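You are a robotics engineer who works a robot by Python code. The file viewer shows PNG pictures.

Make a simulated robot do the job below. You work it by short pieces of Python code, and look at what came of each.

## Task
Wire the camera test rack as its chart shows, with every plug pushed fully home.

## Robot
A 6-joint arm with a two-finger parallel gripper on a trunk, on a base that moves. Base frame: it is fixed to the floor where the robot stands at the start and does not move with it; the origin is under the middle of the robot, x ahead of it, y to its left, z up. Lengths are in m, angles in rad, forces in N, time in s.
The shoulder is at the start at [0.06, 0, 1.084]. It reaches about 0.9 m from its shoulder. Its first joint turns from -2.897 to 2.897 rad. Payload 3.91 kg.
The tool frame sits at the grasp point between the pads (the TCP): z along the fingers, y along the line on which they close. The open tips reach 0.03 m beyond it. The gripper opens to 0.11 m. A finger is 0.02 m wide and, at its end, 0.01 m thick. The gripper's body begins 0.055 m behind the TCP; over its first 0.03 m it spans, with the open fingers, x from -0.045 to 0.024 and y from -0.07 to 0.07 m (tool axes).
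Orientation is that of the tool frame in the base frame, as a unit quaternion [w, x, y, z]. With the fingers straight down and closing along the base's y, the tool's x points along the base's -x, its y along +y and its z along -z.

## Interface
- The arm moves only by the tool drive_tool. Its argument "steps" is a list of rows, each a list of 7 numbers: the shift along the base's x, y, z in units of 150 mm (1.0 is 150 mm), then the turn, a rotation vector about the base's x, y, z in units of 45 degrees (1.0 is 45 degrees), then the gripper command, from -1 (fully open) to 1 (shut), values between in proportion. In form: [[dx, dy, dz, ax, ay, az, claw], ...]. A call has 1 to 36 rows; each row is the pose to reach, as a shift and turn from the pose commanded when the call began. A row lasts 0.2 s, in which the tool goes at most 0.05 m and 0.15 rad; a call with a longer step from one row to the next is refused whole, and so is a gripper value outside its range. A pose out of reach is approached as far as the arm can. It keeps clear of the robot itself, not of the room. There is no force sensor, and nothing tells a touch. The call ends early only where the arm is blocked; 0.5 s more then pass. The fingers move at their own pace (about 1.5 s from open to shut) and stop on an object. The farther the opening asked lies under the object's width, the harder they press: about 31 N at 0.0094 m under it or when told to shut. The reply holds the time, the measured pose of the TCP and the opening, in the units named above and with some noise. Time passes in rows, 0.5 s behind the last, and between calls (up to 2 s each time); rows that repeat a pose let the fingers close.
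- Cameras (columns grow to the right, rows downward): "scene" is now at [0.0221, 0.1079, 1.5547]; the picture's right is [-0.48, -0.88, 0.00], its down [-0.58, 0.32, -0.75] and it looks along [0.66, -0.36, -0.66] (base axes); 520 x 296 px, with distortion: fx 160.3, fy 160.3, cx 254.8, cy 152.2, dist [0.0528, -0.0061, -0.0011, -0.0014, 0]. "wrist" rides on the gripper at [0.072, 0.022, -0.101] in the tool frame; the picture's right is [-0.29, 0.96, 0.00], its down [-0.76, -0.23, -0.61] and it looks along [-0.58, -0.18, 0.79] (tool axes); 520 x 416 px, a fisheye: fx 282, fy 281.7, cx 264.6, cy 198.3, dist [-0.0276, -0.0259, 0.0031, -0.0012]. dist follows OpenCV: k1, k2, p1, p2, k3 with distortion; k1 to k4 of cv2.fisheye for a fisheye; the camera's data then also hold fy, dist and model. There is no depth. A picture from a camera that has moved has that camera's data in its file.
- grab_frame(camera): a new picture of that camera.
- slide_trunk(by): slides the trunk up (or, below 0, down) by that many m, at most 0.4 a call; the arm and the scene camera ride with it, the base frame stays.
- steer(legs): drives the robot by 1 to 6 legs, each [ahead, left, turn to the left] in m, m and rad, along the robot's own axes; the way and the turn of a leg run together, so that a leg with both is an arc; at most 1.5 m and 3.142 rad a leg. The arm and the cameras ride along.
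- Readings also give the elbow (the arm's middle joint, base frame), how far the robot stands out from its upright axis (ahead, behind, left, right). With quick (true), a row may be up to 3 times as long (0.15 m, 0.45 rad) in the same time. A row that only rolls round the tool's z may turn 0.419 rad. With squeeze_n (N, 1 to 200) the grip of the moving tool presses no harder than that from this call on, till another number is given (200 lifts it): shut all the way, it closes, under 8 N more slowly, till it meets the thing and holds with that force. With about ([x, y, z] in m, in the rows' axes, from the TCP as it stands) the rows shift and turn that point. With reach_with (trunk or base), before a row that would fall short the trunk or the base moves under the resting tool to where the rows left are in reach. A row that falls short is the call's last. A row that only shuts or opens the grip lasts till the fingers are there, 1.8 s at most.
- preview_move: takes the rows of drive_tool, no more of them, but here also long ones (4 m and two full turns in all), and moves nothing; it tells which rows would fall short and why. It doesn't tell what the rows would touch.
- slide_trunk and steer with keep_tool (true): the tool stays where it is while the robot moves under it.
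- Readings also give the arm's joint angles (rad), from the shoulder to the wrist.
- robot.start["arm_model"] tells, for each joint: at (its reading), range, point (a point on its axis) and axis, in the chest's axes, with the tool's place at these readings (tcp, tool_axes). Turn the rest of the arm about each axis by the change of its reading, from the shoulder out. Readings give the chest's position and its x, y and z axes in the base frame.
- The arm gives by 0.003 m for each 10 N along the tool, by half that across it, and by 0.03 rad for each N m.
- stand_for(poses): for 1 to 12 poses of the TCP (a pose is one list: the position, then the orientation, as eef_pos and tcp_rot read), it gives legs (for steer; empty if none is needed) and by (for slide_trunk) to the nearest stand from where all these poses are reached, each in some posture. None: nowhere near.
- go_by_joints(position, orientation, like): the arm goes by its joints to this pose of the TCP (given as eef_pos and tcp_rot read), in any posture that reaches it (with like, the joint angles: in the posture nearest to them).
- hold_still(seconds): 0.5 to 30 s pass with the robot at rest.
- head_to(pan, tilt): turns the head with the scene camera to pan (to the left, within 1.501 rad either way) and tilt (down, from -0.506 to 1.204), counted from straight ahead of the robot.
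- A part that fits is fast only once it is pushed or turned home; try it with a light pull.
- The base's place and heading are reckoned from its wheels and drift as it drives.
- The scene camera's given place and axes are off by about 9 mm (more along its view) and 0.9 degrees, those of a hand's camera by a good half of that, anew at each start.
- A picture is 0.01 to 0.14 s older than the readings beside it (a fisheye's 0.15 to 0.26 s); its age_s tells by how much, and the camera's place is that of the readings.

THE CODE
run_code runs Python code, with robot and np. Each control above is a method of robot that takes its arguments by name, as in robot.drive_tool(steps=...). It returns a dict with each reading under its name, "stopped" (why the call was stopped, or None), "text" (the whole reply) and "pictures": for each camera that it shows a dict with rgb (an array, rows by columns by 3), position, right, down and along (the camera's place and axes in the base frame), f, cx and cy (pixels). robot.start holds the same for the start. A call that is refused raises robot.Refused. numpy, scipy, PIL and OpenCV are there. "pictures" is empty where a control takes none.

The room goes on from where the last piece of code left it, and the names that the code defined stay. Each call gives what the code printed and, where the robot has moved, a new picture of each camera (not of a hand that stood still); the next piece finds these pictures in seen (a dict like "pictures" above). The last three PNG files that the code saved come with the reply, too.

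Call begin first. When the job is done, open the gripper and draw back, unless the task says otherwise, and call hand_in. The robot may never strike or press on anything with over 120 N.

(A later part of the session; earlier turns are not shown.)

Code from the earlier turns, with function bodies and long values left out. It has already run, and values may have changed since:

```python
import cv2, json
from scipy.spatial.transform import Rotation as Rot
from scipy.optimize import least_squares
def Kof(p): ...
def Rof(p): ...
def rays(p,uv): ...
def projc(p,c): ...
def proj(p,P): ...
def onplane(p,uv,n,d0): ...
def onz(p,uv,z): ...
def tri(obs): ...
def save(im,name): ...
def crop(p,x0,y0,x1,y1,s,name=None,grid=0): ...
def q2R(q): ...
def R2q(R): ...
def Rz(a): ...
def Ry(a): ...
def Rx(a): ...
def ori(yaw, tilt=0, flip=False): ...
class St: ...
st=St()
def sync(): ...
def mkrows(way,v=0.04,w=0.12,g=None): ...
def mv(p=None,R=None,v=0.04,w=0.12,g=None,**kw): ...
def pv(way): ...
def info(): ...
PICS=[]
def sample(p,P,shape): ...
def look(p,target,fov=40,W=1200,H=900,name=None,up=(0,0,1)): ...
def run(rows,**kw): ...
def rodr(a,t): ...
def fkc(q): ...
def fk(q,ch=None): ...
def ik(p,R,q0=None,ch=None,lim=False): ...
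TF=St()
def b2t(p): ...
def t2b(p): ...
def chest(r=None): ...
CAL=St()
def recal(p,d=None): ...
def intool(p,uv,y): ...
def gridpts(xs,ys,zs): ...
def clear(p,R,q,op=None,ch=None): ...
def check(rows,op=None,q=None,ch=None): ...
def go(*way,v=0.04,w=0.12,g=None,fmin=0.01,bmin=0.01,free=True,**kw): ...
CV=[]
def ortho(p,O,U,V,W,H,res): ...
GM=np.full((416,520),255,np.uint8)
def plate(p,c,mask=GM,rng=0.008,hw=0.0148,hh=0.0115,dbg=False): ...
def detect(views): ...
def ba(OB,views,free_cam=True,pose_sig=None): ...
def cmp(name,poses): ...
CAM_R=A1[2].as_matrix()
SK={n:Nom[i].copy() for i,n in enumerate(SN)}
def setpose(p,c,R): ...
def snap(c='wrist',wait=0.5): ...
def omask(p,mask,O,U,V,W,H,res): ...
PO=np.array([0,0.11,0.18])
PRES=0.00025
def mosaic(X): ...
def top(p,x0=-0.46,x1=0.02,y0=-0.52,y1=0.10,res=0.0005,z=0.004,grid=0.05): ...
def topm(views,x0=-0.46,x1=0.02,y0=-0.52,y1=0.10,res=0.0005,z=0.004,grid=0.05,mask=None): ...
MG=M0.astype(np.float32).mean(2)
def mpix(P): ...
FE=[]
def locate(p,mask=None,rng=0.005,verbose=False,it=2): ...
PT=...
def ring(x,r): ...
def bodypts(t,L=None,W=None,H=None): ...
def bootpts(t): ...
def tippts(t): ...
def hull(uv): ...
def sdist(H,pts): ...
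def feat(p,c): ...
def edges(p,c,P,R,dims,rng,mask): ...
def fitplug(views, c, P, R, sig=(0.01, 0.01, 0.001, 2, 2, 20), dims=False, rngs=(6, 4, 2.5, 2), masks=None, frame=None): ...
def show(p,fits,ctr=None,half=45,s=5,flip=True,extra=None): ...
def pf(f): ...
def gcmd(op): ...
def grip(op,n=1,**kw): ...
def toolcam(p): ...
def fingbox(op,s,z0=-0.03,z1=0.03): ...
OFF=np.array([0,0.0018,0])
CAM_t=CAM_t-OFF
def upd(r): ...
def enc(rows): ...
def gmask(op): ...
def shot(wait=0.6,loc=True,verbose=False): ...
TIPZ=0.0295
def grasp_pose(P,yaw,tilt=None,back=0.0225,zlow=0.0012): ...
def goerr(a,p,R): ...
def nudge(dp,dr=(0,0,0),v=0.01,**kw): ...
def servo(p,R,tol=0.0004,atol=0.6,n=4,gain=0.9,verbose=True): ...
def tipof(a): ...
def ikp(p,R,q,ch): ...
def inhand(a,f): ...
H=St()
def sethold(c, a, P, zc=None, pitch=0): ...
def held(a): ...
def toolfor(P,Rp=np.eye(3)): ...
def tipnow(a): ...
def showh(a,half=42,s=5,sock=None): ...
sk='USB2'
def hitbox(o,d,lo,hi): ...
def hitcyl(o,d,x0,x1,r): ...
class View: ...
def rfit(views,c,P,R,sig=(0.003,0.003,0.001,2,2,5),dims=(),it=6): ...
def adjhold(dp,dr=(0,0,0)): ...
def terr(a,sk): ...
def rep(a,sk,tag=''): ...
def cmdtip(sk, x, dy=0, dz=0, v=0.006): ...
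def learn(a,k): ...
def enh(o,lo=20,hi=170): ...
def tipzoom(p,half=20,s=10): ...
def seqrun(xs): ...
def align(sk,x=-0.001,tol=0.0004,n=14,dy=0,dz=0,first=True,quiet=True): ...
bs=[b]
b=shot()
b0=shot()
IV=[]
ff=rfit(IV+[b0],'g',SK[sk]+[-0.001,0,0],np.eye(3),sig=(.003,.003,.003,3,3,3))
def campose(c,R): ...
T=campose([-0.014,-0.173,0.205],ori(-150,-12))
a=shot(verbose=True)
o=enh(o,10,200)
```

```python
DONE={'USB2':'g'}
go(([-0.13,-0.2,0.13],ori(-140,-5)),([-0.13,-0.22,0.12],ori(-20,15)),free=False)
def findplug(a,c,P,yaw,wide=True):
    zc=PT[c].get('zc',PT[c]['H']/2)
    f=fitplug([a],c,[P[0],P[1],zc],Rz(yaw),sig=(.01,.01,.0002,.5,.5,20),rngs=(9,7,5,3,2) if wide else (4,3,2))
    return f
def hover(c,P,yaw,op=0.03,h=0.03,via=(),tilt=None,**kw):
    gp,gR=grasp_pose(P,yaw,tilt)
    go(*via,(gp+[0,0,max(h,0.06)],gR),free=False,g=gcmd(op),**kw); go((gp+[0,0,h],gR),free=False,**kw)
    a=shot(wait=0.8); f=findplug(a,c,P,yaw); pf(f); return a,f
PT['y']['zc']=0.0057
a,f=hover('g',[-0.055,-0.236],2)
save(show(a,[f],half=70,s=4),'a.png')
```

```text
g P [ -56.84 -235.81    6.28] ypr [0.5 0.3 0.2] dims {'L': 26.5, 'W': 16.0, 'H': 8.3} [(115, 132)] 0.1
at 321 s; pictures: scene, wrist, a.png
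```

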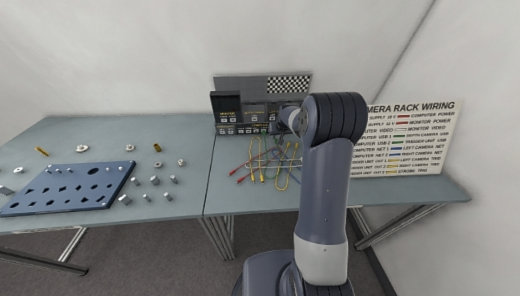

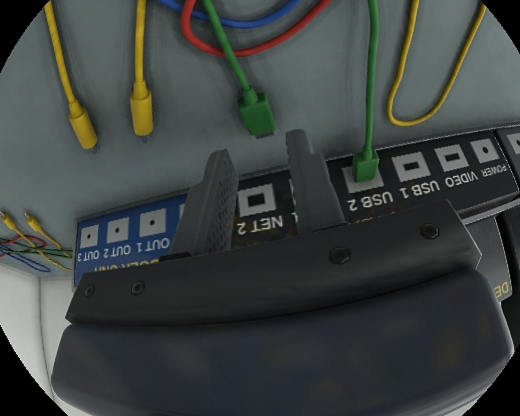

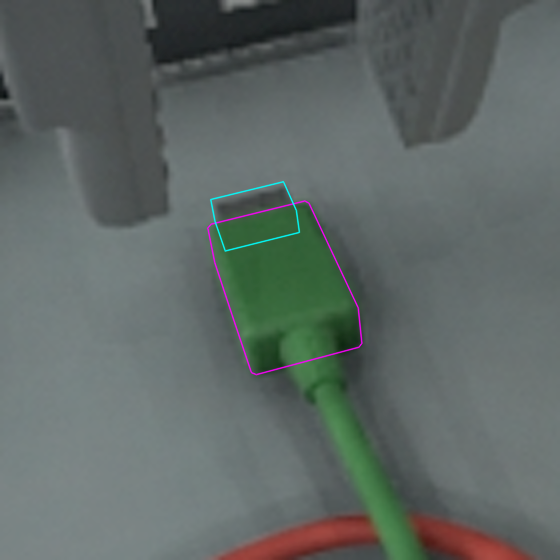

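```python
def findplug(a,c,P,yaw,wide=True):
    zc=PT[c].get('zc',PT[c]['H']/2)
    return fitplug([a],c,[P[0],P[1],zc],Rz(yaw),sig=(.01,.01,1e-6,.01,.01,20),rngs=(9,7,5,3,2) if wide else (4,3,2))
f=findplug(a,'g',f['P'],f['ypr'][0]); pf(f)
def cornerz(a): return (a['vp']+a['vR']@np.array([0.01,0,TIPZ]))[2]
gp,gR=grasp_pose(f['P'],f['ypr'][0],zlow=0.004)
e,r=goerr(a,gp,gR); nudge(e,r)
for i in range(6):
    a=shot(); print('cmd',round(((st.p+st.R@np.array([0.01,0,TIPZ]))[2])*1000,2),'seen',round(cornerz(a)*1000,2),(goerr(a,gp,gR)[0]*1000).round(1),a['loc'])
    if i<5: nudge([0,0,-0.0013])
```

```text
g P [ -55.56 -235.92    5.2 ] ypr [ 0.8 -0.   0. ] dims {'L': 26.5, 'W': 16.0, 'H': 8.3} [(114, 131)] 0.17
cmd 4.29 seen 4.38 [ 1.3  0.2 -0.4] (14, 0.021)
cmd 2.99 seen 2.01 [ 0.2 -0.5  2. ] (14, 0.02)
cmd 1.69 seen 0.86 [ 0.3 -0.3  3.1] (14, 0.026)
cmd 0.39 seen 0.85 [ 0.4 -0.4  3.2] (14, 0.029)
cmd -0.91 seen 0.66 [-0.2  0.4  3.4] (14, 0.026)
cmd -2.21 seen 0.74 [-0.1  0.4  3.3] (14, 0.028)
at 328 s; pictures: scene, wrist
```

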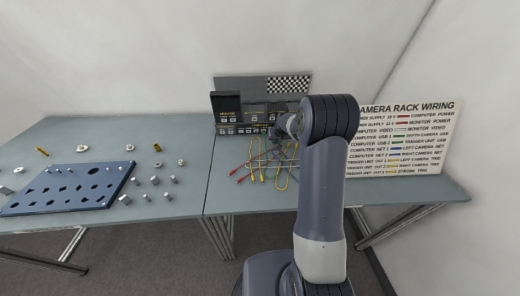

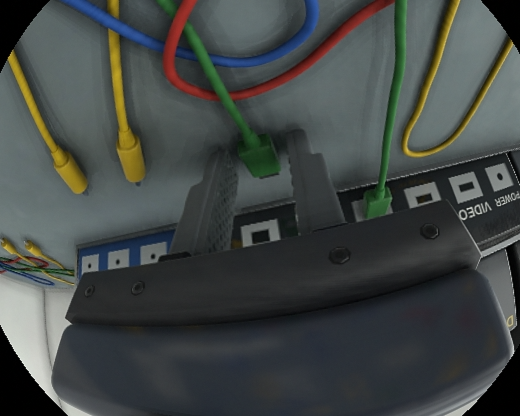

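```python
ZT=0.0008
PT['g']['zc']=0.0048
def fixz(a):
    # the tips rest on the bench: set the picture's height from that
    dz=ZT-cornerz(a); setpose(a,a['position']+[0,0,dz],Rof(a)); return dz
def closeon(c,f):
    a1=shot(); dz=fixz(a1); f1=findplug(a1,c,f['P'],f['ypr'][0],wide=True)
    t,Rr=inhand(a1,f1); dyaw=np.degrees(np.arcsin(np.clip(f1['R'][:,0]@a1['vR'][:,1],-1,1)))
    print('touch dz',round(dz*1000,2),'in hand',(t*1000).round(1),'dyaw',round(dyaw,1),f1['n'],round(f1['rms'],2))
    grip(0); a2=shot(wait=0.5); fixz(a2)
    P=a2['vp']+a2['vR']@t
    sethold(c,a2,P,PT[c]['zc']); H.a1=a1;H.f1=f1;H.a2=a2
    h=held(a2); ff=rfit([a2],c,h['P'],h['R'],sig=(.003,.001,.0001,0,4,2),it=5)
    print('open',st.r['opening'],'in-hand fit',(ff['x'][:3]*1000).round(2),np.degrees(ff['x'][3:6]).round(1),round(ff['rms'],1)); H.f2=ff
nudge([0,0,0.002])
closeon('g',f)
def precheck(a):
    h=held(a); ff=rfit([a],H.c,h['P'],h['R'],sig=(.003,.001,.0001,0,4,2),it=5)
    print('in-hand fit now',(ff['x'][:3]*1000).round(2),np.degrees(ff['x'][3:6]).round(1),round(ff['rms'],1),'open',a['rd']['opening']); return ff
sk='TUSB'
tp,tR=toolfor(SK[sk]+[-0.018,0,0])
go((st.p+[0,0,0.035],None),(tp+[-0.02,0,0.01],tR),(tp,tR),v=0.015,fmin=-0.003,free=False)
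a3=shot(); rep(a3,sk); precheck(a3)
save(np.hstack([show(H.a1,[H.f1],half=36,s=5),showh(H.a2,36,5),showh(a3,36,5,sk)]),'a.png')
```

```text
touch dz 0.11 in hand [-12.7  -0.8  37.1] dyaw -0.2 [(116, 138)] 0.28
open 0.016 in-hand fit [-0.58  0.07 -0.  ] [0.  0.8 1.5] 2.5
   tip [-11.6    1.14  -1.69] ypr [ 0.3  0.3 -0.1] lag [-1.3 -2.5  3.2] (19, 0.025) 0.016
in-hand fit now [-0.1  -0.22 -0.  ] [0.  0.6 0.8] 2.4 open 0.016
at 334 s; pictures: scene, wrist, a.png
```

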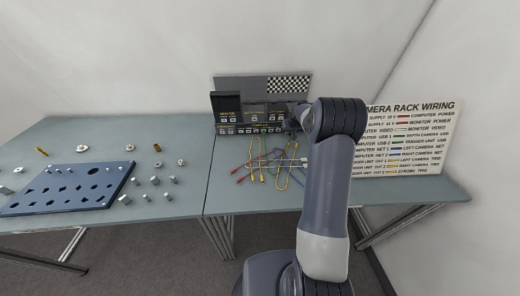

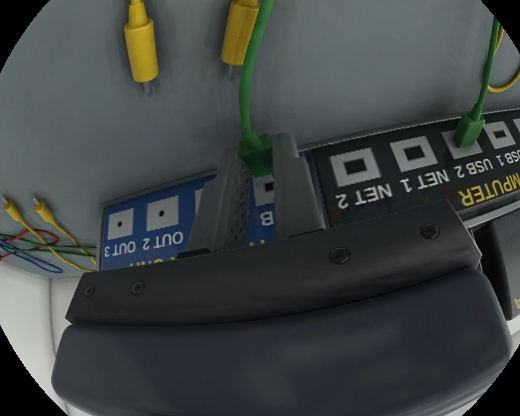

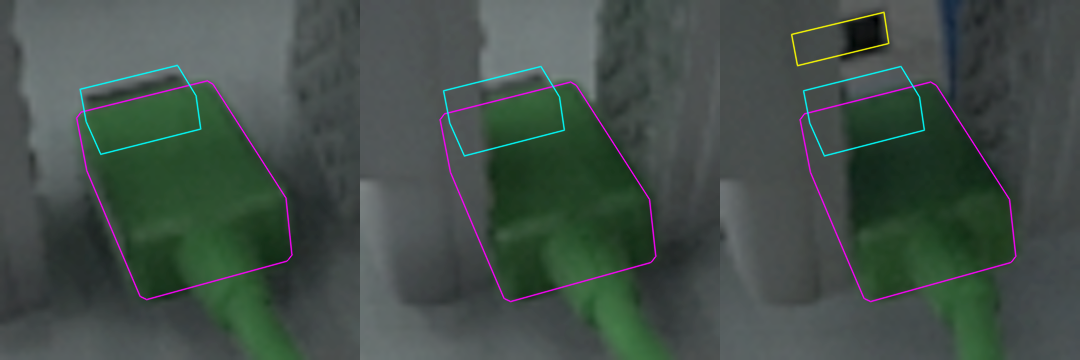

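```python
def lagof(b): return (b['cp']-b['vp']-H.bias)
def push(sk,dy=0,dz=0,maxlag=0.006,first=0.005,n=14):
    tl=PT[H.c]['tl']; bs=[]; H.bs=bs
    if first: nudge([first,0,0],v=0.01)
    stall=0; xp=-1
    for i in range(n):
        b=shot(wait=0.5); bs.append(b); rep(b,sk,'push')
        if not b['ok']: print('not located'); return False
        e=terr(b,sk); lag=lagof(b)[0]
        stall=stall+1 if (e[0]-xp<0.0005 and lag>maxlag-0.0015) else 0; xp=max(xp,e[0])
        if e[0]>tl-0.0022 and stall>=2: return True
        if stall>=3: return False
        nudge([float(np.clip(maxlag-lag,0,0.003)),-0.6*(e[1]-dy),-0.6*(e[2]-dz)],v=0.01)
    return False
a=align(sk)
ok=push(sk); print(ok)
save(np.hstack([tipzoom(a,20,8),tipzoom(H.bs[0],20,8),showh(H.bs[-1],32,5,sk)]),'a.png')
```

```text
align11 tip [-0.92  0.27  0.17] ypr [ 0.1 -0.  -0.3] lag [-0.1 -0.3 -0.1] (28, 0.024) 0.016
  push tip [ 1.93 -0.15  0.09] ypr [ 0.1  0.2 -0.1] lag [ 2.   0.2 -0.2] (28, 0.024) 0.016
  push tip [ 5.11 -0.43  0.01] ypr [ 0.1  0.4 -0.2] lag [ 1.7  0.5 -0.3] (27, 0.02) 0.016
  push tip [ 7.47  0.11 -0.08] ypr [ 0.1  0.5 -0.1] lag [ 2.3  0.2 -0.3] (27, 0.024) 0.016
  push tip [ 7.42  0.27 -0.12] ypr [ 0.1  0.9 -0.2] lag [ 5.2  0.  -0.4] (27, 0.026) 0.016
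  push tip [7.43 0.51 0.21] ypr [ 0.1  1.  -0.2] lag [ 5.9 -0.4 -0.8] (27, 0.025) 0.016
True
at 355 s; pictures: scene, wrist, a.png
```

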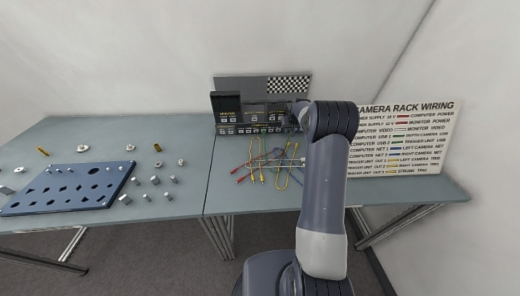

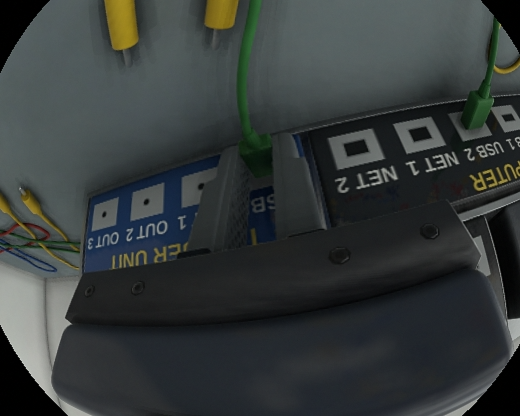

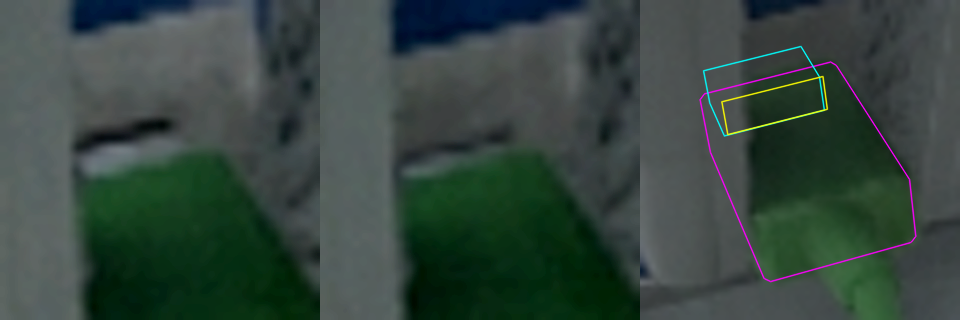

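```python
def release(sk,op=None):
    b=H.bs[-1]; nudge([-(lagof(b)[0]-0.0008),0,0.0005],v=0.01); b=shot(wait=0.5); rep(b,sk,'relax')
    grip(op or PT[H.c]['W']+0.011); b0=shot(wait=0.5); H.b0=b0
    go((st.p-st.R[:,2]*0.02+[0,0,0.012],None),free=False,fmin=0.001,bmin=0.001,v=0.012)
    DONE[sk]=H.c; return b0
def survey(poses=None,name='b.png',res=0.0006,**kw):
    global SV
    SV=[]
    for p,R in poses or [([-0.13,-0.30,0.17],ori(0,-8)),([-0.27,-0.28,0.17],ori(0,-10)),([-0.27,-0.08,0.17],ori(0,-10)),([-0.13,-0.08,0.17],ori(0,-8))]:
        go((p,R),free=False); SV.append(shot())
    o=topm(SV,res=res,mask=SV[0]['mask'],**kw); save(o,name); return o
release(sk)
go((st.p+[-0.04,0,0.06],None),free=False,g=1)
survey();
```

```text
relax tip [ 7.14  0.18 -0.03] ypr [ 0.1  0.4 -0.1] lag [ 1.4 -0.   0.3] (27, 0.031) 0.016
at 369 s; pictures: scene, wrist, b.png
```

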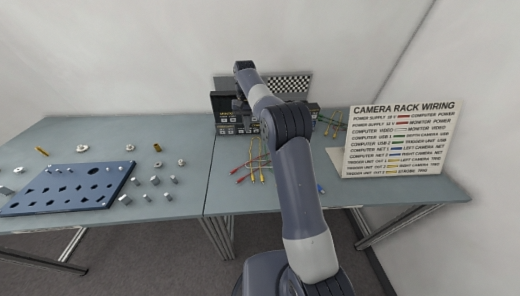

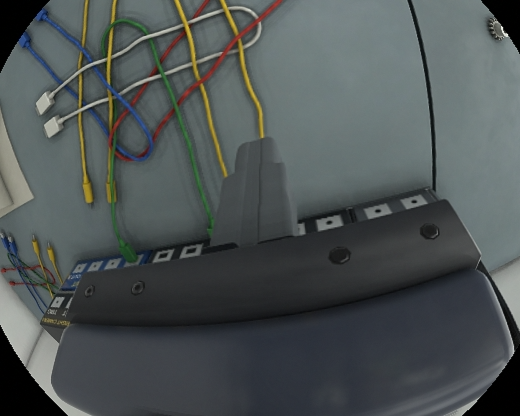

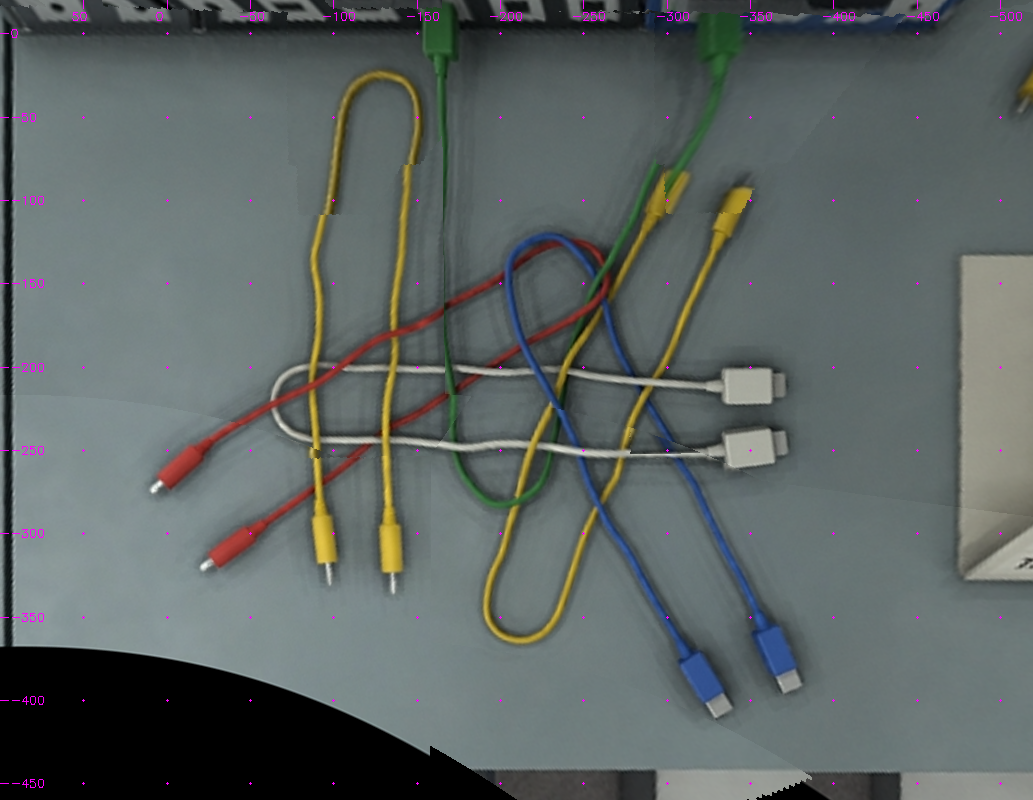

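```python
V=[]
for p,R in [([-0.11,-0.29,0.075],ori(-25,15)),([-0.13,-0.30,0.075],ori(35,15))]:
    go((p,R),free=False,g=gcmd(0.09)); V.append(shot(wait=1.2))
save(np.hstack([look(a,[-0.1,-0.3,0.008],55,600,600) for a in V]),'a.png')
```

```text
at 375 s; pictures: scene, wrist, a.png
```

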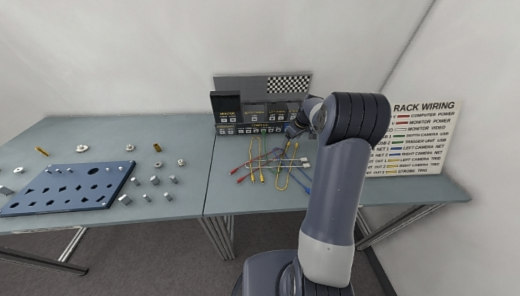

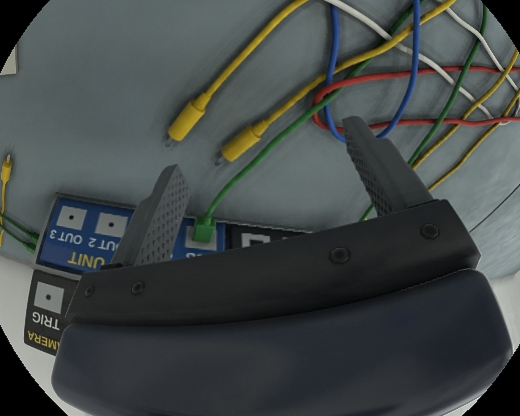

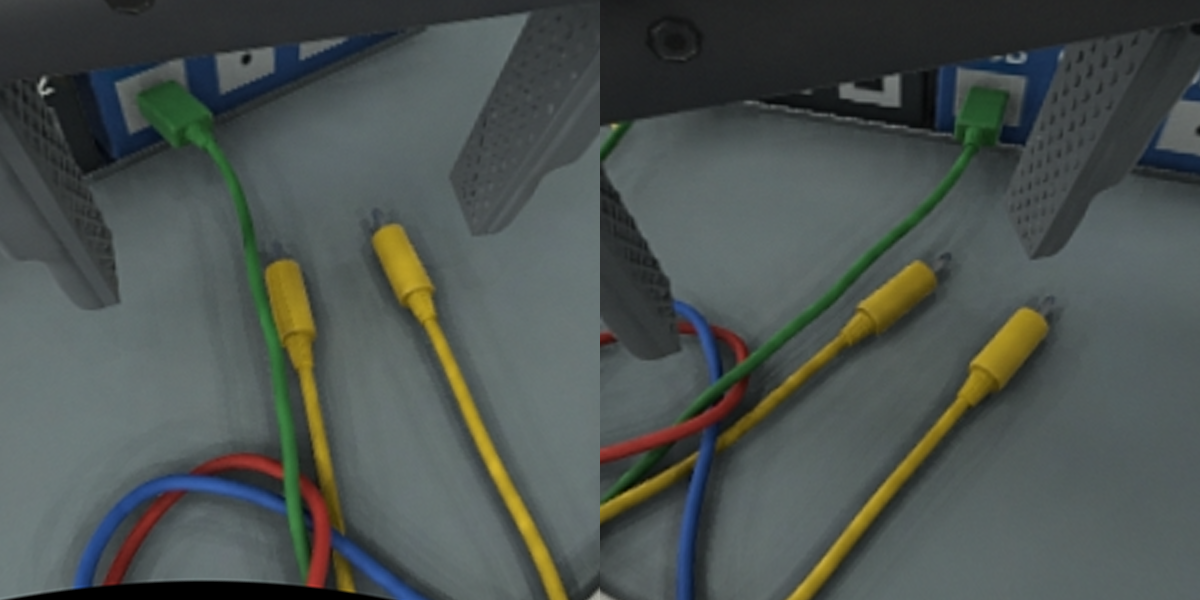

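```python
PT['r'].update(L=0.030,W=0.012,H=0.012,zc=0.0057)
go(([-0.2,-0.15,0.13],ori(40,15)),([-0.24,-0.03,0.09],ori(70,15)),free=False,g=gcmd(0.06)); v1=shot()
a,f=hover('r',[-0.269,0.004],128,via=[([-0.24,-0.03,0.11],ori(110,20))])
ff=rfit([a,v1],'r',f['P'],f['R'],sig=(.003,.003,.003,0,4,4),dims=('L','W','tl')); pf(ff)
save(np.hstack([show(a,[ff],half=60,s=4),show(v1,[ff],half=60,s=4)]),'a.png')
```

```text
r P [-270.83    0.32    5.7 ] ypr [131.6  -0.   -0. ] dims {'L': 30.0, 'W': 12.0, 'H': 12.0} [(103, 125)] 0.34
r P [-269.91   -0.84    6.55] ypr [130.4   4.2  -0. ] dims {'L': 29.86, 'W': 11.44, 'tl': 8.39} [0.27, 0.14, 0.32, 0.0, 0.8, 0.4] 3.36
at 383 s; pictures: scene, wrist, a.png
```

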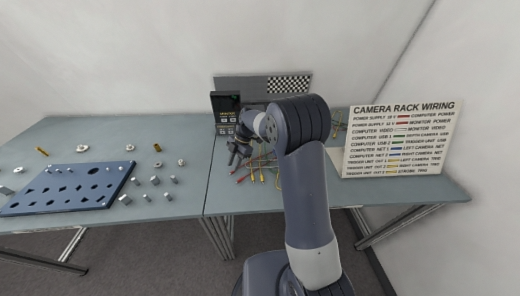

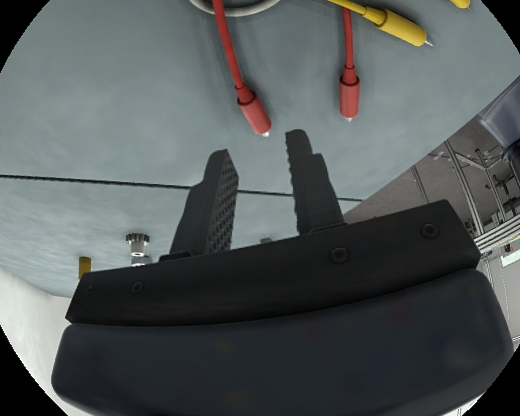

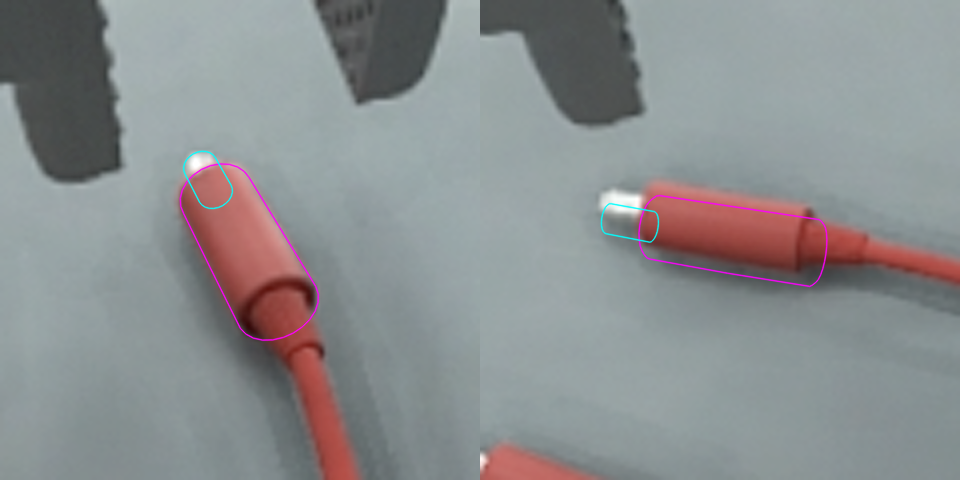

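```python
LP=[p for p in PICS if p.get('loc') and p['loc'][1] is not None and 'cp' in p and p['model']=='fisheye']
def rawtool(p): return b2t(p['rd']['eef_pos']),TF.R.T@q2R(p['rd']['tcp_rot'])
A=[];B=[];Wt=[]
for p in LP+CV:
    if p in CV[:0]: pass
    tp,tR=rawtool(p); R=Rof(p)@CAM_R.T; vp=p['position']-R@CAM_t
    yaw=np.degrees(np.arctan2(-R[0,1],R[1,1])); w=1 if abs(yaw)>10 else 0.25
    A.append(np.c_[R,np.eye(3)]*w);B.append((vp-tp)*w)
A.append(np.c_[np.eye(3)*0.3,np.zeros((3,3))]);B.append(np.zeros(3))
sol=np.linalg.lstsq(np.vstack(A),np.concatenate(B),rcond=None)[0]; print(len(LP),sol*1000)
# from the reported camera place
A=[];B=[]
for p in LP:
    R=Rof(p); Rt=R@CAM_R.T; yaw=np.degrees(np.arctan2(-Rt[0,1],Rt[1,1])); w=1 if abs(yaw)>10 else 0.2
    A.append(np.c_[Rt,np.eye(3)]*w);B.append((p['position']-p['pos0']-p['R0']@CAL.d[:3])*w)
A.append(np.c_[np.eye(3)*0.3,np.zeros((3,3))]);B.append(np.zeros(3))
sol2=np.linalg.lstsq(np.vstack(A),np.concatenate(B),rcond=None)[0]; print(sol2*1000)
```

```text
144 [ 1.0846  0.3558 -1.0622  1.5543  1.4604 -0.1799]
[ 0.3467 -1.6677 -1.1713  0.7339  1.6912 -0.6382]
at 383 s; pictures: none, as the robot has not moved
```

```python
shift=np.array([0.0012,0.00155,-0.00035])
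o1=np.mean([(Rof(p)@CAM_R.T).T@(p['position']-Rof(p)@CAM_R.T@CAM_t-rawtool(p)[0]-shift) for p in LP],0)
o2=np.mean([Rof(p).T@(p['position']-p['pos0']-shift) for p in LP],0)
print(o1*1000,o2*1000)
st.p=st.p-st.R@OFF+shift; OFF=o1; st.p=st.p+st.R@OFF; CAL.d[:3]=o2; TF.t=TF.t-TF.R@shift; upd(st.r)
def repose(p):
    p['pos0']=p['pos0']+shift; recal(p); R=Rof(p); tp=rawtool(p)[0]+R@CAM_R.T@OFF
    return setpose(p,0.55*p['position']+0.45*(tp+R@CAM_R.T@CAM_t),R)
repose(a);repose(v1)
for p in (a,v1): pf(rfit([p],'r',ff['P']*[1,1,0]+[0,0,0.0057],Rz(130),sig=(.005,.005,.00001,0,0.1,4),dims=('L','W','tl'),it=10))
```

```text
[ 0.7338  0.2345 -1.0572] [0.7973 1.3556 0.2125]
r P [-267.37    1.71    5.7 ] ypr [131.7   0.    0. ] dims {'L': 27.67, 'W': 11.71, 'tl': 7.63} [0.33, 0.13, 0.01, 0.0, 0.1, 0.3] 2.56
r P [-268.72    1.67    5.7 ] ypr [131.8  -0.   -0. ] dims {'L': 28.03, 'W': 12.05, 'tl': 8.84} [0.19, 0.22, 0.01, 0.0, 0.1, 0.4] 2.8
at 383 s; pictures: none, as the robot has not moved
```

```python
PT['r'].update(L=0.028,W=0.012,H=0.012,tl=0.009,zc=0.0057,rb=0.004); PT['y']['tl']=0.013
def descend(c,a,f,tilt=None,back=0.0225,over=0.0013):
    gp,gR=grasp_pose(f['P'],f['ypr'][0],tilt,back,zlow=0.016); b1=a['cp']-a['vp']
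    rb=st.R@a['vR'].T
    go((gp+b1,rb@gR),free=False,v=0.015,fmin=0.003,bmin=0.004)
    a=shot(); f=findplug(a,c,f['P'],f['ypr'][0]); b2=a['cp']-a['vp']; rb=st.R@a['vR'].T
    gp,gR=grasp_pose(f['P'],f['ypr'][0],tilt,back,zlow=ZT-over); bb=(b1+b2)/2
    go((gp+bb+[0,0,0.004],rb@gR),(gp+bb,rb@gR),free=False,v=0.008,fmin=-0.008,bmin=0.004)
    return f
f=findplug(a,'r',[-0.268,0.0017],131.7)
f=descend('r',a,f); closeon('r',f)
save(np.hstack([show(H.a1,[H.f1],half=36,s=5),showh(H.a2,36,5)]),'a.png')
```

```text
touch dz 1.17 in hand [-12.2  -1.7  35.8] dyaw -0.2 [(102, 124)] 0.34
open 0.0107 in-hand fit [ 1.23  0.16 -0.  ] [ 0.  -0.4  0.1] 3.1
at 387 s; pictures: scene, wrist, a.png
```

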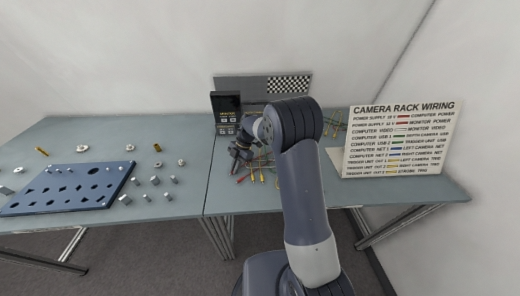

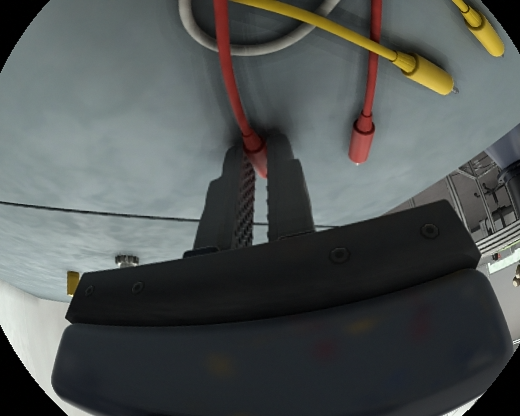

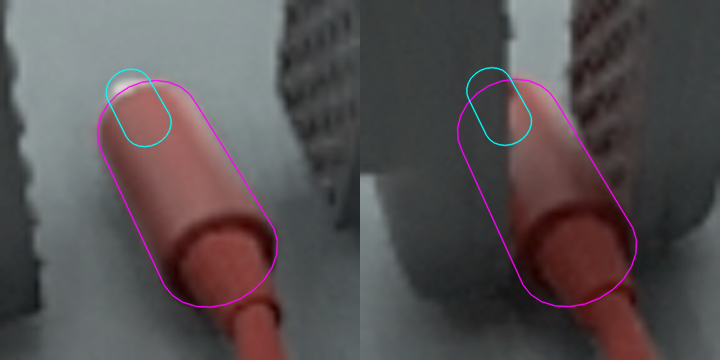

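```python
adjhold([0.001,0,0])
def holdpose(P,yaw): return toolfor(np.array(P,float),Rz(yaw))
def heldyaw(): 
    x=st.R@H.R[:,0]; return np.degrees(np.arctan2(x[1],x[0]))
def heldP(): return st.p+st.R@H.t
def carry(sk,via=(),lift=0.06,v=0.02):
    way=[(st.p+[0,0,lift],st.R)]+[holdpose(P,y) for P,y in via]
    S_=SK[sk]; tl=PT[H.c]['tl']
    way+=[holdpose(S_+[-0.045,0,0.025 if S_[2]<0.05 else 0.01],0),holdpose(S_+[-tl-0.012,0,0],0)]
    go(*way,v=v,w=0.1,fmin=-0.008,bmin=0.004,free=False)
    a=shot(); rep(a,sk); H.f3=precheck(a); H.a3=a
    save(np.hstack([show(H.a1,[H.f1],half=32,s=5),showh(H.a2,32,5),showh(a,32,5,sk)]),'a.png'); return a
sk='19V'
a=carry(sk,via=[([-0.2,0.03,0.07],70),([-0.12,0.05,0.065],20)])
```

```text
tip [-14.55  -0.33   0.46] ypr [ 0.4  0.2 -0.1] lag [-0.2  0.4 -1.6] (16, 0.019) 0.0108
in-hand fit now [ 0.43  0.21 -0.  ] [0.  0.2 1.8] 3.9 open 0.0108
at 394 s; pictures: scene, wrist, a.png
```

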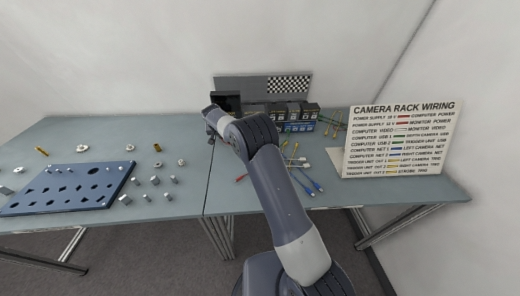

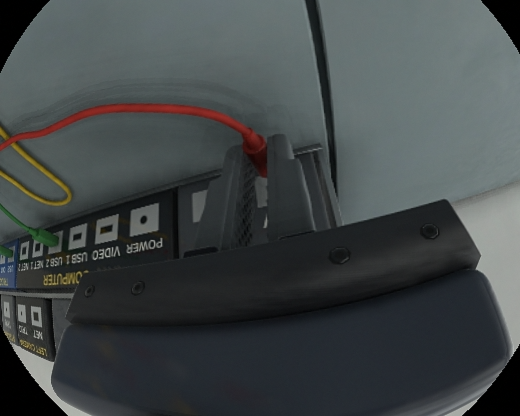

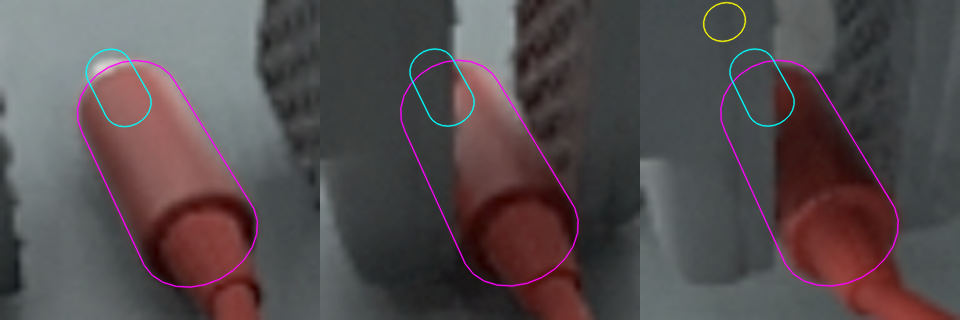

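```python
a=align(sk)
ok=push(sk); print(ok)
save(np.hstack([showh(a,32,5,sk),showh(H.bs[0],32,5,sk),showh(H.bs[-1],32,5,sk)]),'a.png')
```

```text
align7 tip [-1.65 -0.11 -0.21] ypr [-0.   0.  -0.1] lag [0.6 0.1 0.2] (15, 0.034) 0.0107
  push tip [2.68 0.16 0.28] ypr [-0.1  0.1 -0.1] lag [ 1.3 -0.2 -0.4] (24, 0.026) 0.0107
  push tip [4.43 0.23 0.31] ypr [-0.1  0.4 -0.1] lag [ 2.4 -0.4 -0.8] (25, 0.022) 0.0107
  push tip [7.1  0.53 0.28] ypr [ 0.   0.5 -0.2] lag [ 2.7 -0.8 -0.9] (26, 0.029) 0.0107
  push tip [10.18  0.28  0.7 ] ypr [-0.1  0.6 -0.3] lag [ 2.6 -1.  -1.6] (19, 0.027) 0.0107
  push tip [ 9.13 -0.18  0.34] ypr [-0.1  0.9 -0.4] lag [ 6.4 -0.8 -1.9] (25, 0.022) 0.0107
  push tip [ 9.13 -0.15  0.3 ] ypr [-0.1  1.  -0.4] lag [ 6.4 -0.7 -2.1] (25, 0.021) 0.0107
True
at 410 s; pictures: scene, wrist, a.png
```

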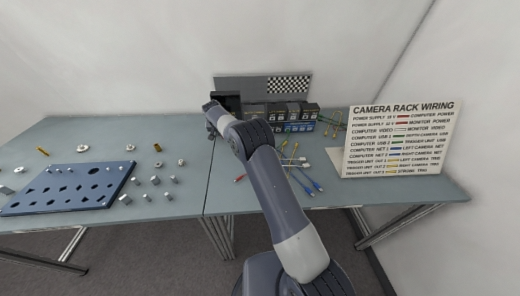

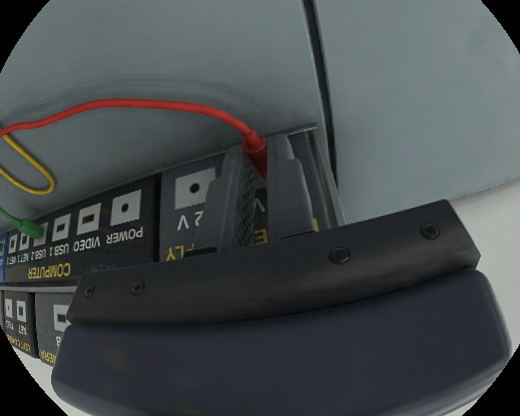

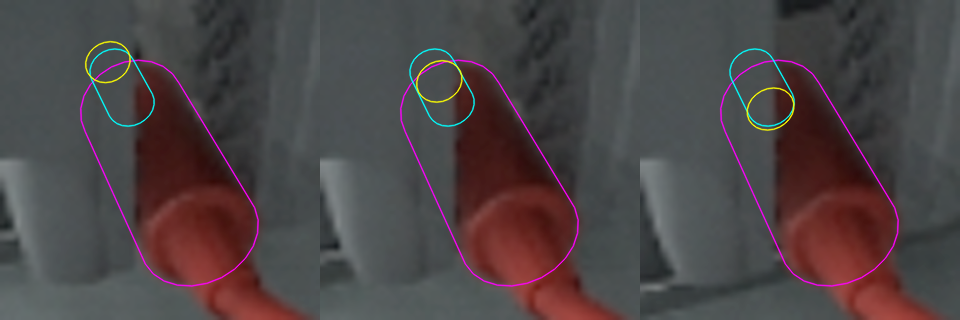

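```python
release(sk)
go((st.p+[-0.04,0,0.06],None),free=False,g=1)
SP=[([-0.13,-0.08,0.17],ori(0,-8)),([-0.27,-0.08,0.17],ori(0,-10)),([-0.27,-0.28,0.17],ori(0,-10)),([-0.13,-0.30,0.17],ori(0,-8))]
survey(SP,res=0.0007);
```

```text
relax tip [9.1  0.54 0.72] ypr [-0.   0.2 -0.1] lag [ 1.2 -1.2 -1.5] (26, 0.023) 0.0107
at 424 s; pictures: scene, wrist, b.png
```

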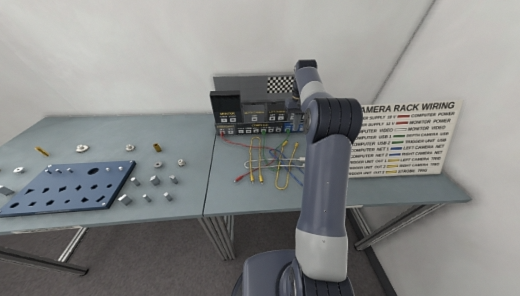

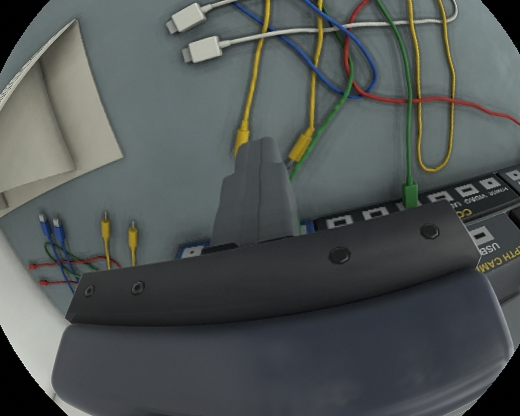

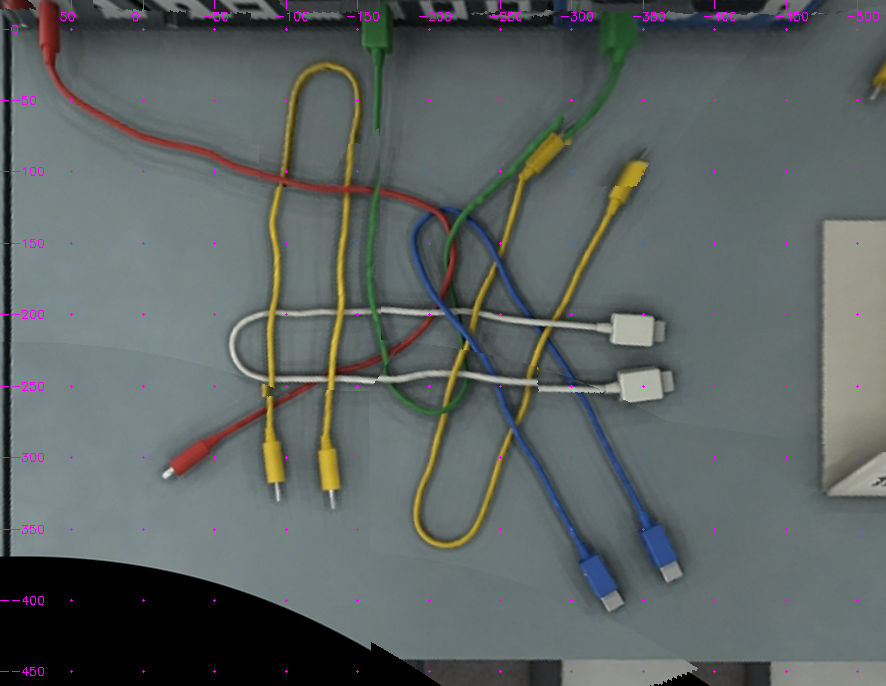

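```python
PT['b'].update(L=0.028,W=0.016,H=0.013,zc=0.0068,tl=0.011)
go(([-0.3,-0.3,0.13],ori(-45,15)),([-0.385,-0.32,0.085],ori(-80,15)),free=False,g=gcmd(0.07)); v1=shot()
a,f=hover('b',[-0.394,-0.325],-149,via=[([-0.38,-0.31,0.11],ori(-130,20))])
for p in (a,v1):
    f_=findplug(p,'b',f['P'],f['ypr'][0]); pf(f_)
ff=rfit([a,v1],'b',f['P'],f['R'],sig=(.003,.003,.003,0,4,4),dims=('L','W','H','tl'),it=10); pf(ff)
save(np.hstack([show(a,[ff],half=50,s=5),show(v1,[ff],half=50,s=5)]),'a.png')
```

```text
b P [-391.21 -322.06    6.8 ] ypr [-155.3   -0.     0. ] dims {'L': 28.0, 'W': 16.0, 'H': 13.0} [(106, 151)] 0.42
b P [-391.23 -322.07    6.8 ] ypr [-155.3   -0.     0. ] dims {'L': 28.0, 'W': 16.0, 'H': 13.0} [(105, 151)] 0.42
b P [-390.51 -324.48    6.8 ] ypr [-142.5   -0.     0. ] dims {'L': 28.0, 'W': 16.0, 'H': 13.0} [(96, 145)] 0.65
b P [-391.79 -323.46    6.46] ypr [-150.7   -1.    -0. ] dims {'L': 27.36, 'W': 14.19, 'H': 10.95, 'tl': 11.43} [0.15, 0.1, 0.2, 0.0, 0.6, 0.3] 2.48
at 432 s; pictures: scene, wrist, a.png
```

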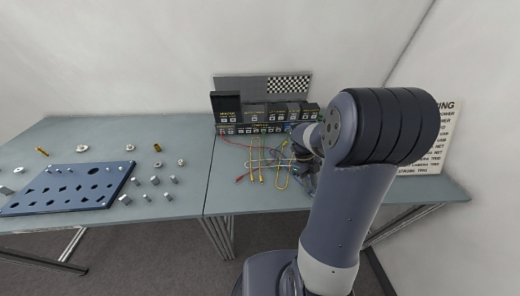

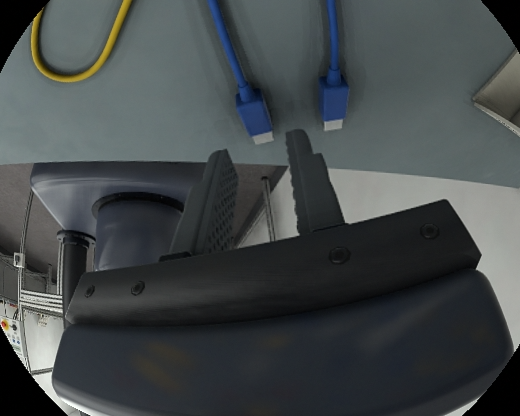

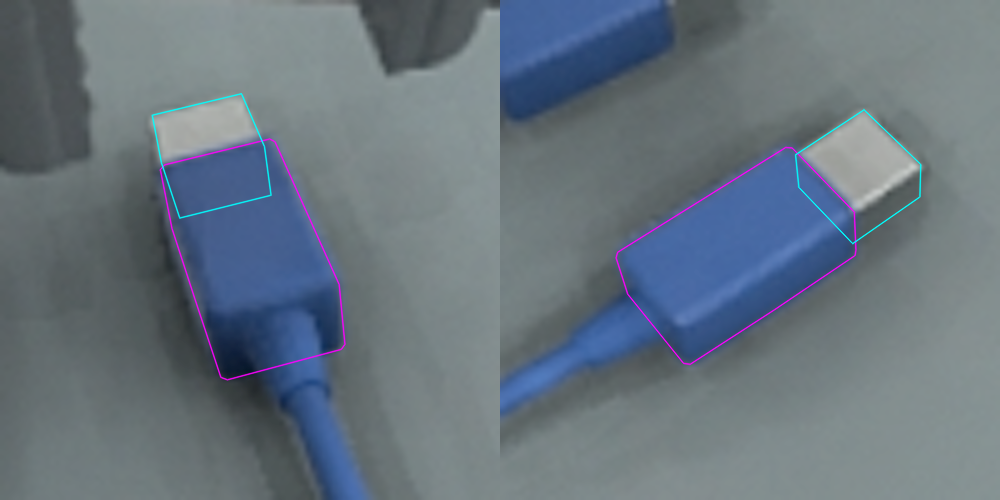

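```python
PT['b'].update(L=0.027,W=0.0142,H=0.0111,zc=0.0061,tl=0.0115)
def findplug(a,c,P,yaw,wide=True,fine=True):
    zc=PT[c]['zc']
    f=fitplug([a],c,[P[0],P[1],zc],Rz(yaw),sig=(.01,.01,1e-6,.01,.01,20),rngs=(9,7,5,3,2) if wide else (4,3,2))
    if fine:
        n=f['n']; f=rfit([a],c,f['P'],Rz(f['ypr'][0]),sig=(.003,.003,0,0,2,5),it=6); f['n']=n
    return f
f=findplug(a,'b',ff['P'],ff['ypr'][0]); pf(f)
f=descend('b',a,f); closeon('b',f)
sk='NET1'
a=carry(sk,via=[([-0.33,-0.27,0.09],-100),([-0.24,-0.24,0.10],-45),([-0.14,-0.22,0.08],0)],lift=0.07)
```

```text
b P [-392.1  -323.65    6.1 ] ypr [-150.6   -0.8    0. ] dims {} [(119, 136)] 2.52
touch dz -0.83 in hand [-11.5   1.   35. ] dyaw 0.4 [(94, 143)] 2.73
open 0.0136 in-hand fit [ 1.3  -0.36  0.  ] [ 0.  -1.8 -0.6] 2.7
   tip [-13.61   2.34  -3.41] ypr [ 0.2  0.2 -0.1] lag [-0.9 -2.5  2.5] (32, 0.022) 0.0136
in-hand fit now [ 1.05  0.21 -0.  ] [ 0.  -0.8  1.4] 2.9 open 0.0136
at 445 s; pictures: scene, wrist, a.png
```

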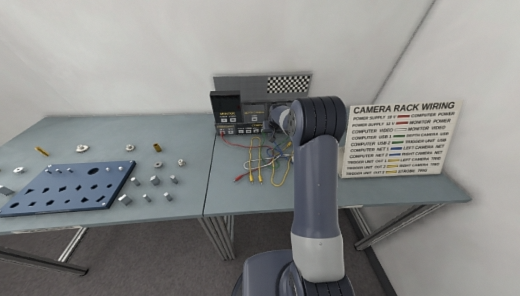

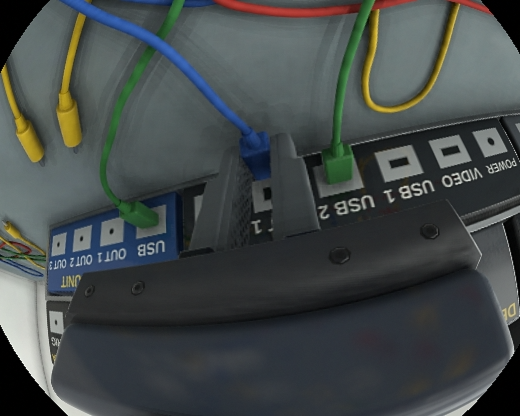

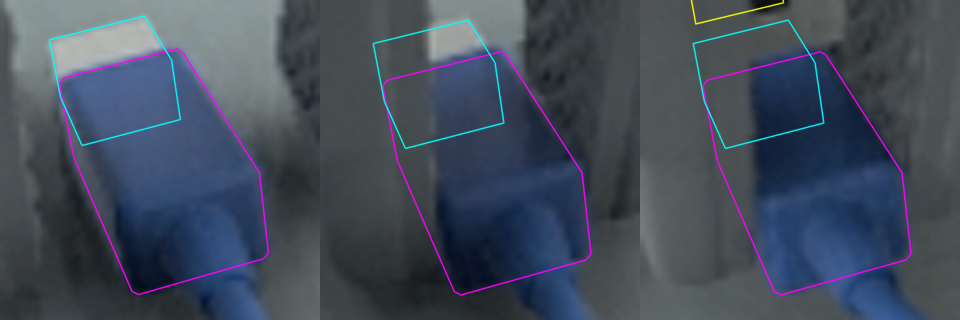

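```python
def usefit(k=1.0):
    dx=(H.f2['x'][0]+H.f3['x'][0])/2; adjhold([dx*k,0,0]); print('x adj',round(dx*k*1000,2))
def insert(sk,**kw):
    a=align(sk,**kw); ok=push(sk,**kw); print('home?',ok)
    save(np.hstack([showh(a,28,5,sk),showh(H.bs[0],28,5,sk),showh(H.bs[-1],28,5,sk)]),'a.png'); return ok
usefit(); ok=insert(sk)
```

```text
x adj 1.18
Traceback (most recent call last):
  File "code58", line 7, in <module>
    usefit(); ok=insert(sk)
                 ~~~~~~^^^^
  File "code58", line 5, in insert
    a=align(sk,**kw); ok=push(sk,**kw); print('home?',ok)
  File "code37", line 13, in align
    if not a['ok']: raise RuntimeError('not located')
                    ^^^^^^^^^^^^^^^^^^^^^^^^^^^^^^^^^
RuntimeError: not located
at 455 s; pictures: scene, wrist
```

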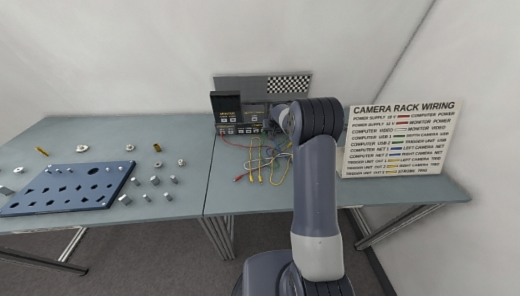

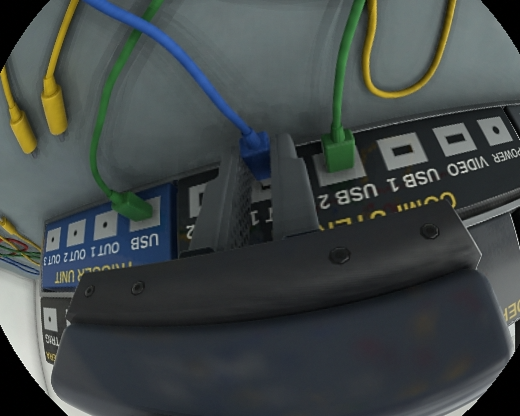

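```python
def locate(p,mask=None,rng=0.005,verbose=False,it=3):
    mask=GM if mask is None else mask
    c0=p['position'].copy();R0=Rof(p); gimg=dict(p,rgb=p['rgb'].astype(np.float32).mean(2)); d=np.zeros(6); ns=[]
    for k in range(it):
        X=[];U=[];Wt=[]; m=int((rng if k==0 else 0.003 if k==1 else 0.0015)/PRES)
        for c,hw,hh in FE:
            dist=np.linalg.norm(c-p['position'])
            if dist>0.36: continue
            cor=proj(p,[c+[0,a*hw,b*hh] for a in(-1,0,1) for b in (-1,0,1)]).round().astype(int)
            if (cor<0).any() or (cor[:,0]>519).any() or (cor[:,1]>415).any() or (mask[cor[:,1],cor[:,0]]==0).any(): continue
            u,v=[int(round(t)) for t in mpix(c)];a,b=int(hw/PRES),int(hh/PRES)
            t=MG[v-b:v+b+1,u-a:u+a+1]; c=PO+[0,-u*PRES,-v*PRES]
            o=ortho(gimg,c+[0,(a+m)*PRES,(b+m)*PRES],[0,-1,0],[0,0,-1],2*(a+m)+1,2*(b+m)+1,PRES)
            s=cv2.matchTemplate(o,t,cv2.TM_CCOEFF_NORMED); y,x=np.unravel_index(s.argmax(),s.shape)
            if s.max()<(0.8 if hw>0.01 else 0.93) or not(0<x<2*m and 0<y<2*m): continue
            dx=0.5*(s[y,x-1]-s[y,x+1])/(s[y,x-1]-2*s[y,x]+s[y,x+1]);dy=0.5*(s[y-1,x]-s[y+1,x])/(s[y-1,x]-2*s[y,x]+s[y+1,x])
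            X.append(c);U.append(proj(p,c+[0,-(x+dx-m)*PRES,-(y+dy-m)*PRES])[0]);Wt.append(1 if hw>0.01 else 0.7)
        ns.append(len(X))
        if len(X)<5: setpose(p,c0,R0); p['loc']=(ns,None); return False
        X=np.array(X);U=np.array(U);Wt=np.array(Wt)[:,None]
        def res(d):
            d=d*0.001; R=Rot.from_rotvec(d[3:]).as_matrix()@R0
            return np.r_[((projc(p,(X-c0-d[:3])@R)-U)*Wt).ravel(),d[:3]/0.002*0.1,d[3:]/0.002*0.1]
        r=least_squares(res,d*1000,loss='soft_l1',f_scale=0.5); r=least_squares(res,r.x,loss='cauchy',f_scale=0.25); d=r.x*0.001
        setpose(p,c0+d[:3],Rot.from_rotvec(d[3:]).as_matrix()@R0)
    p['loc']=(len(X),round(float(np.median(np.abs(r.fun[:-6]))),3))
    if verbose: print('loc',ns,p['loc'],'shift',(d[:3]*1000).round(2),np.degrees(d[3:]).round(2))
    return True
def relocate(p):
    q=dict(p); recal(q); R=Rof(q); setpose(q,0.55*q['position']+0.45*(q['tp']+R@CAM_R.T@CAM_t),R); locate(q,q['mask'],verbose=True); return q
print(PICS[-1]['loc'])
for p in PICS[-7:]+H.bs[2:5]:
    q=relocate(p); print('   old',p['loc'],((q['vp']-p['vp'])*1000).round(2))
```

```text
(0, None)
loc [37, 37, 37] (37, 0.031) shift [-1.32  0.23 -0.25] [-0.19  0.01  0.09]
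   old (37, 0.032) [-0.44  0.06 -0.07]
loc [35, 35, 36] (36, 0.029) shift [ 0.9  -1.25 -0.23] [-0.12 -0.03  0.11]
   old (35, 0.029) [ 0.32 -0.4  -0.04]
loc [36, 37, 37] (37, 0.025) shift [ 1.94 -0.32  0.12] [-0.09 -0.14 -0.03]
   old (37, 0.026) [ 0.67 -0.16  0.12]
loc [36, 36, 36] (36, 0.026) shift [ 0.49  2.09 -0.07] [-0.25  0.01 -0.23]
   old (36, 0.025) [0.14 0.47 0.01]
loc [36, 36, 37] (37, 0.028) shift [-0.78 -1.31 -0.74] [-0.24 -0.02  0.24]
   old (36, 0.027) [-0.23 -0.38 -0.2 ]
loc [35, 35, 35] (35, 0.026) shift [ 0.04 -0.05  1.09] [-0.05  0.01  0.01]
   old (35, 0.026) [ 0.01 -0.03  0.37]
   old (0, None) [1.12 0.05 1.14]
loc [26, 26, 26] (26, 0.031) shift [-0.07  1.43 -0.01] [-0.23  0.02  0.05]
   old (26, 0.029) [ 0.    0.42 -0.01]
loc [26, 26, 19] (19, 0.028) shift [1.84 0.6  1.98] [0.09 0.01 0.03]
   old (19, 0.027) [0.56 0.25 0.69]
loc [26, 26, 25] (25, 0.02) shift [-0.37 -0.62  0.27] [-0.26 -0.02 -0.1 ]
   old (25, 0.022) [ 0.   -0.42  0.04]
at 455 s; pictures: none, as the robot has not moved
```

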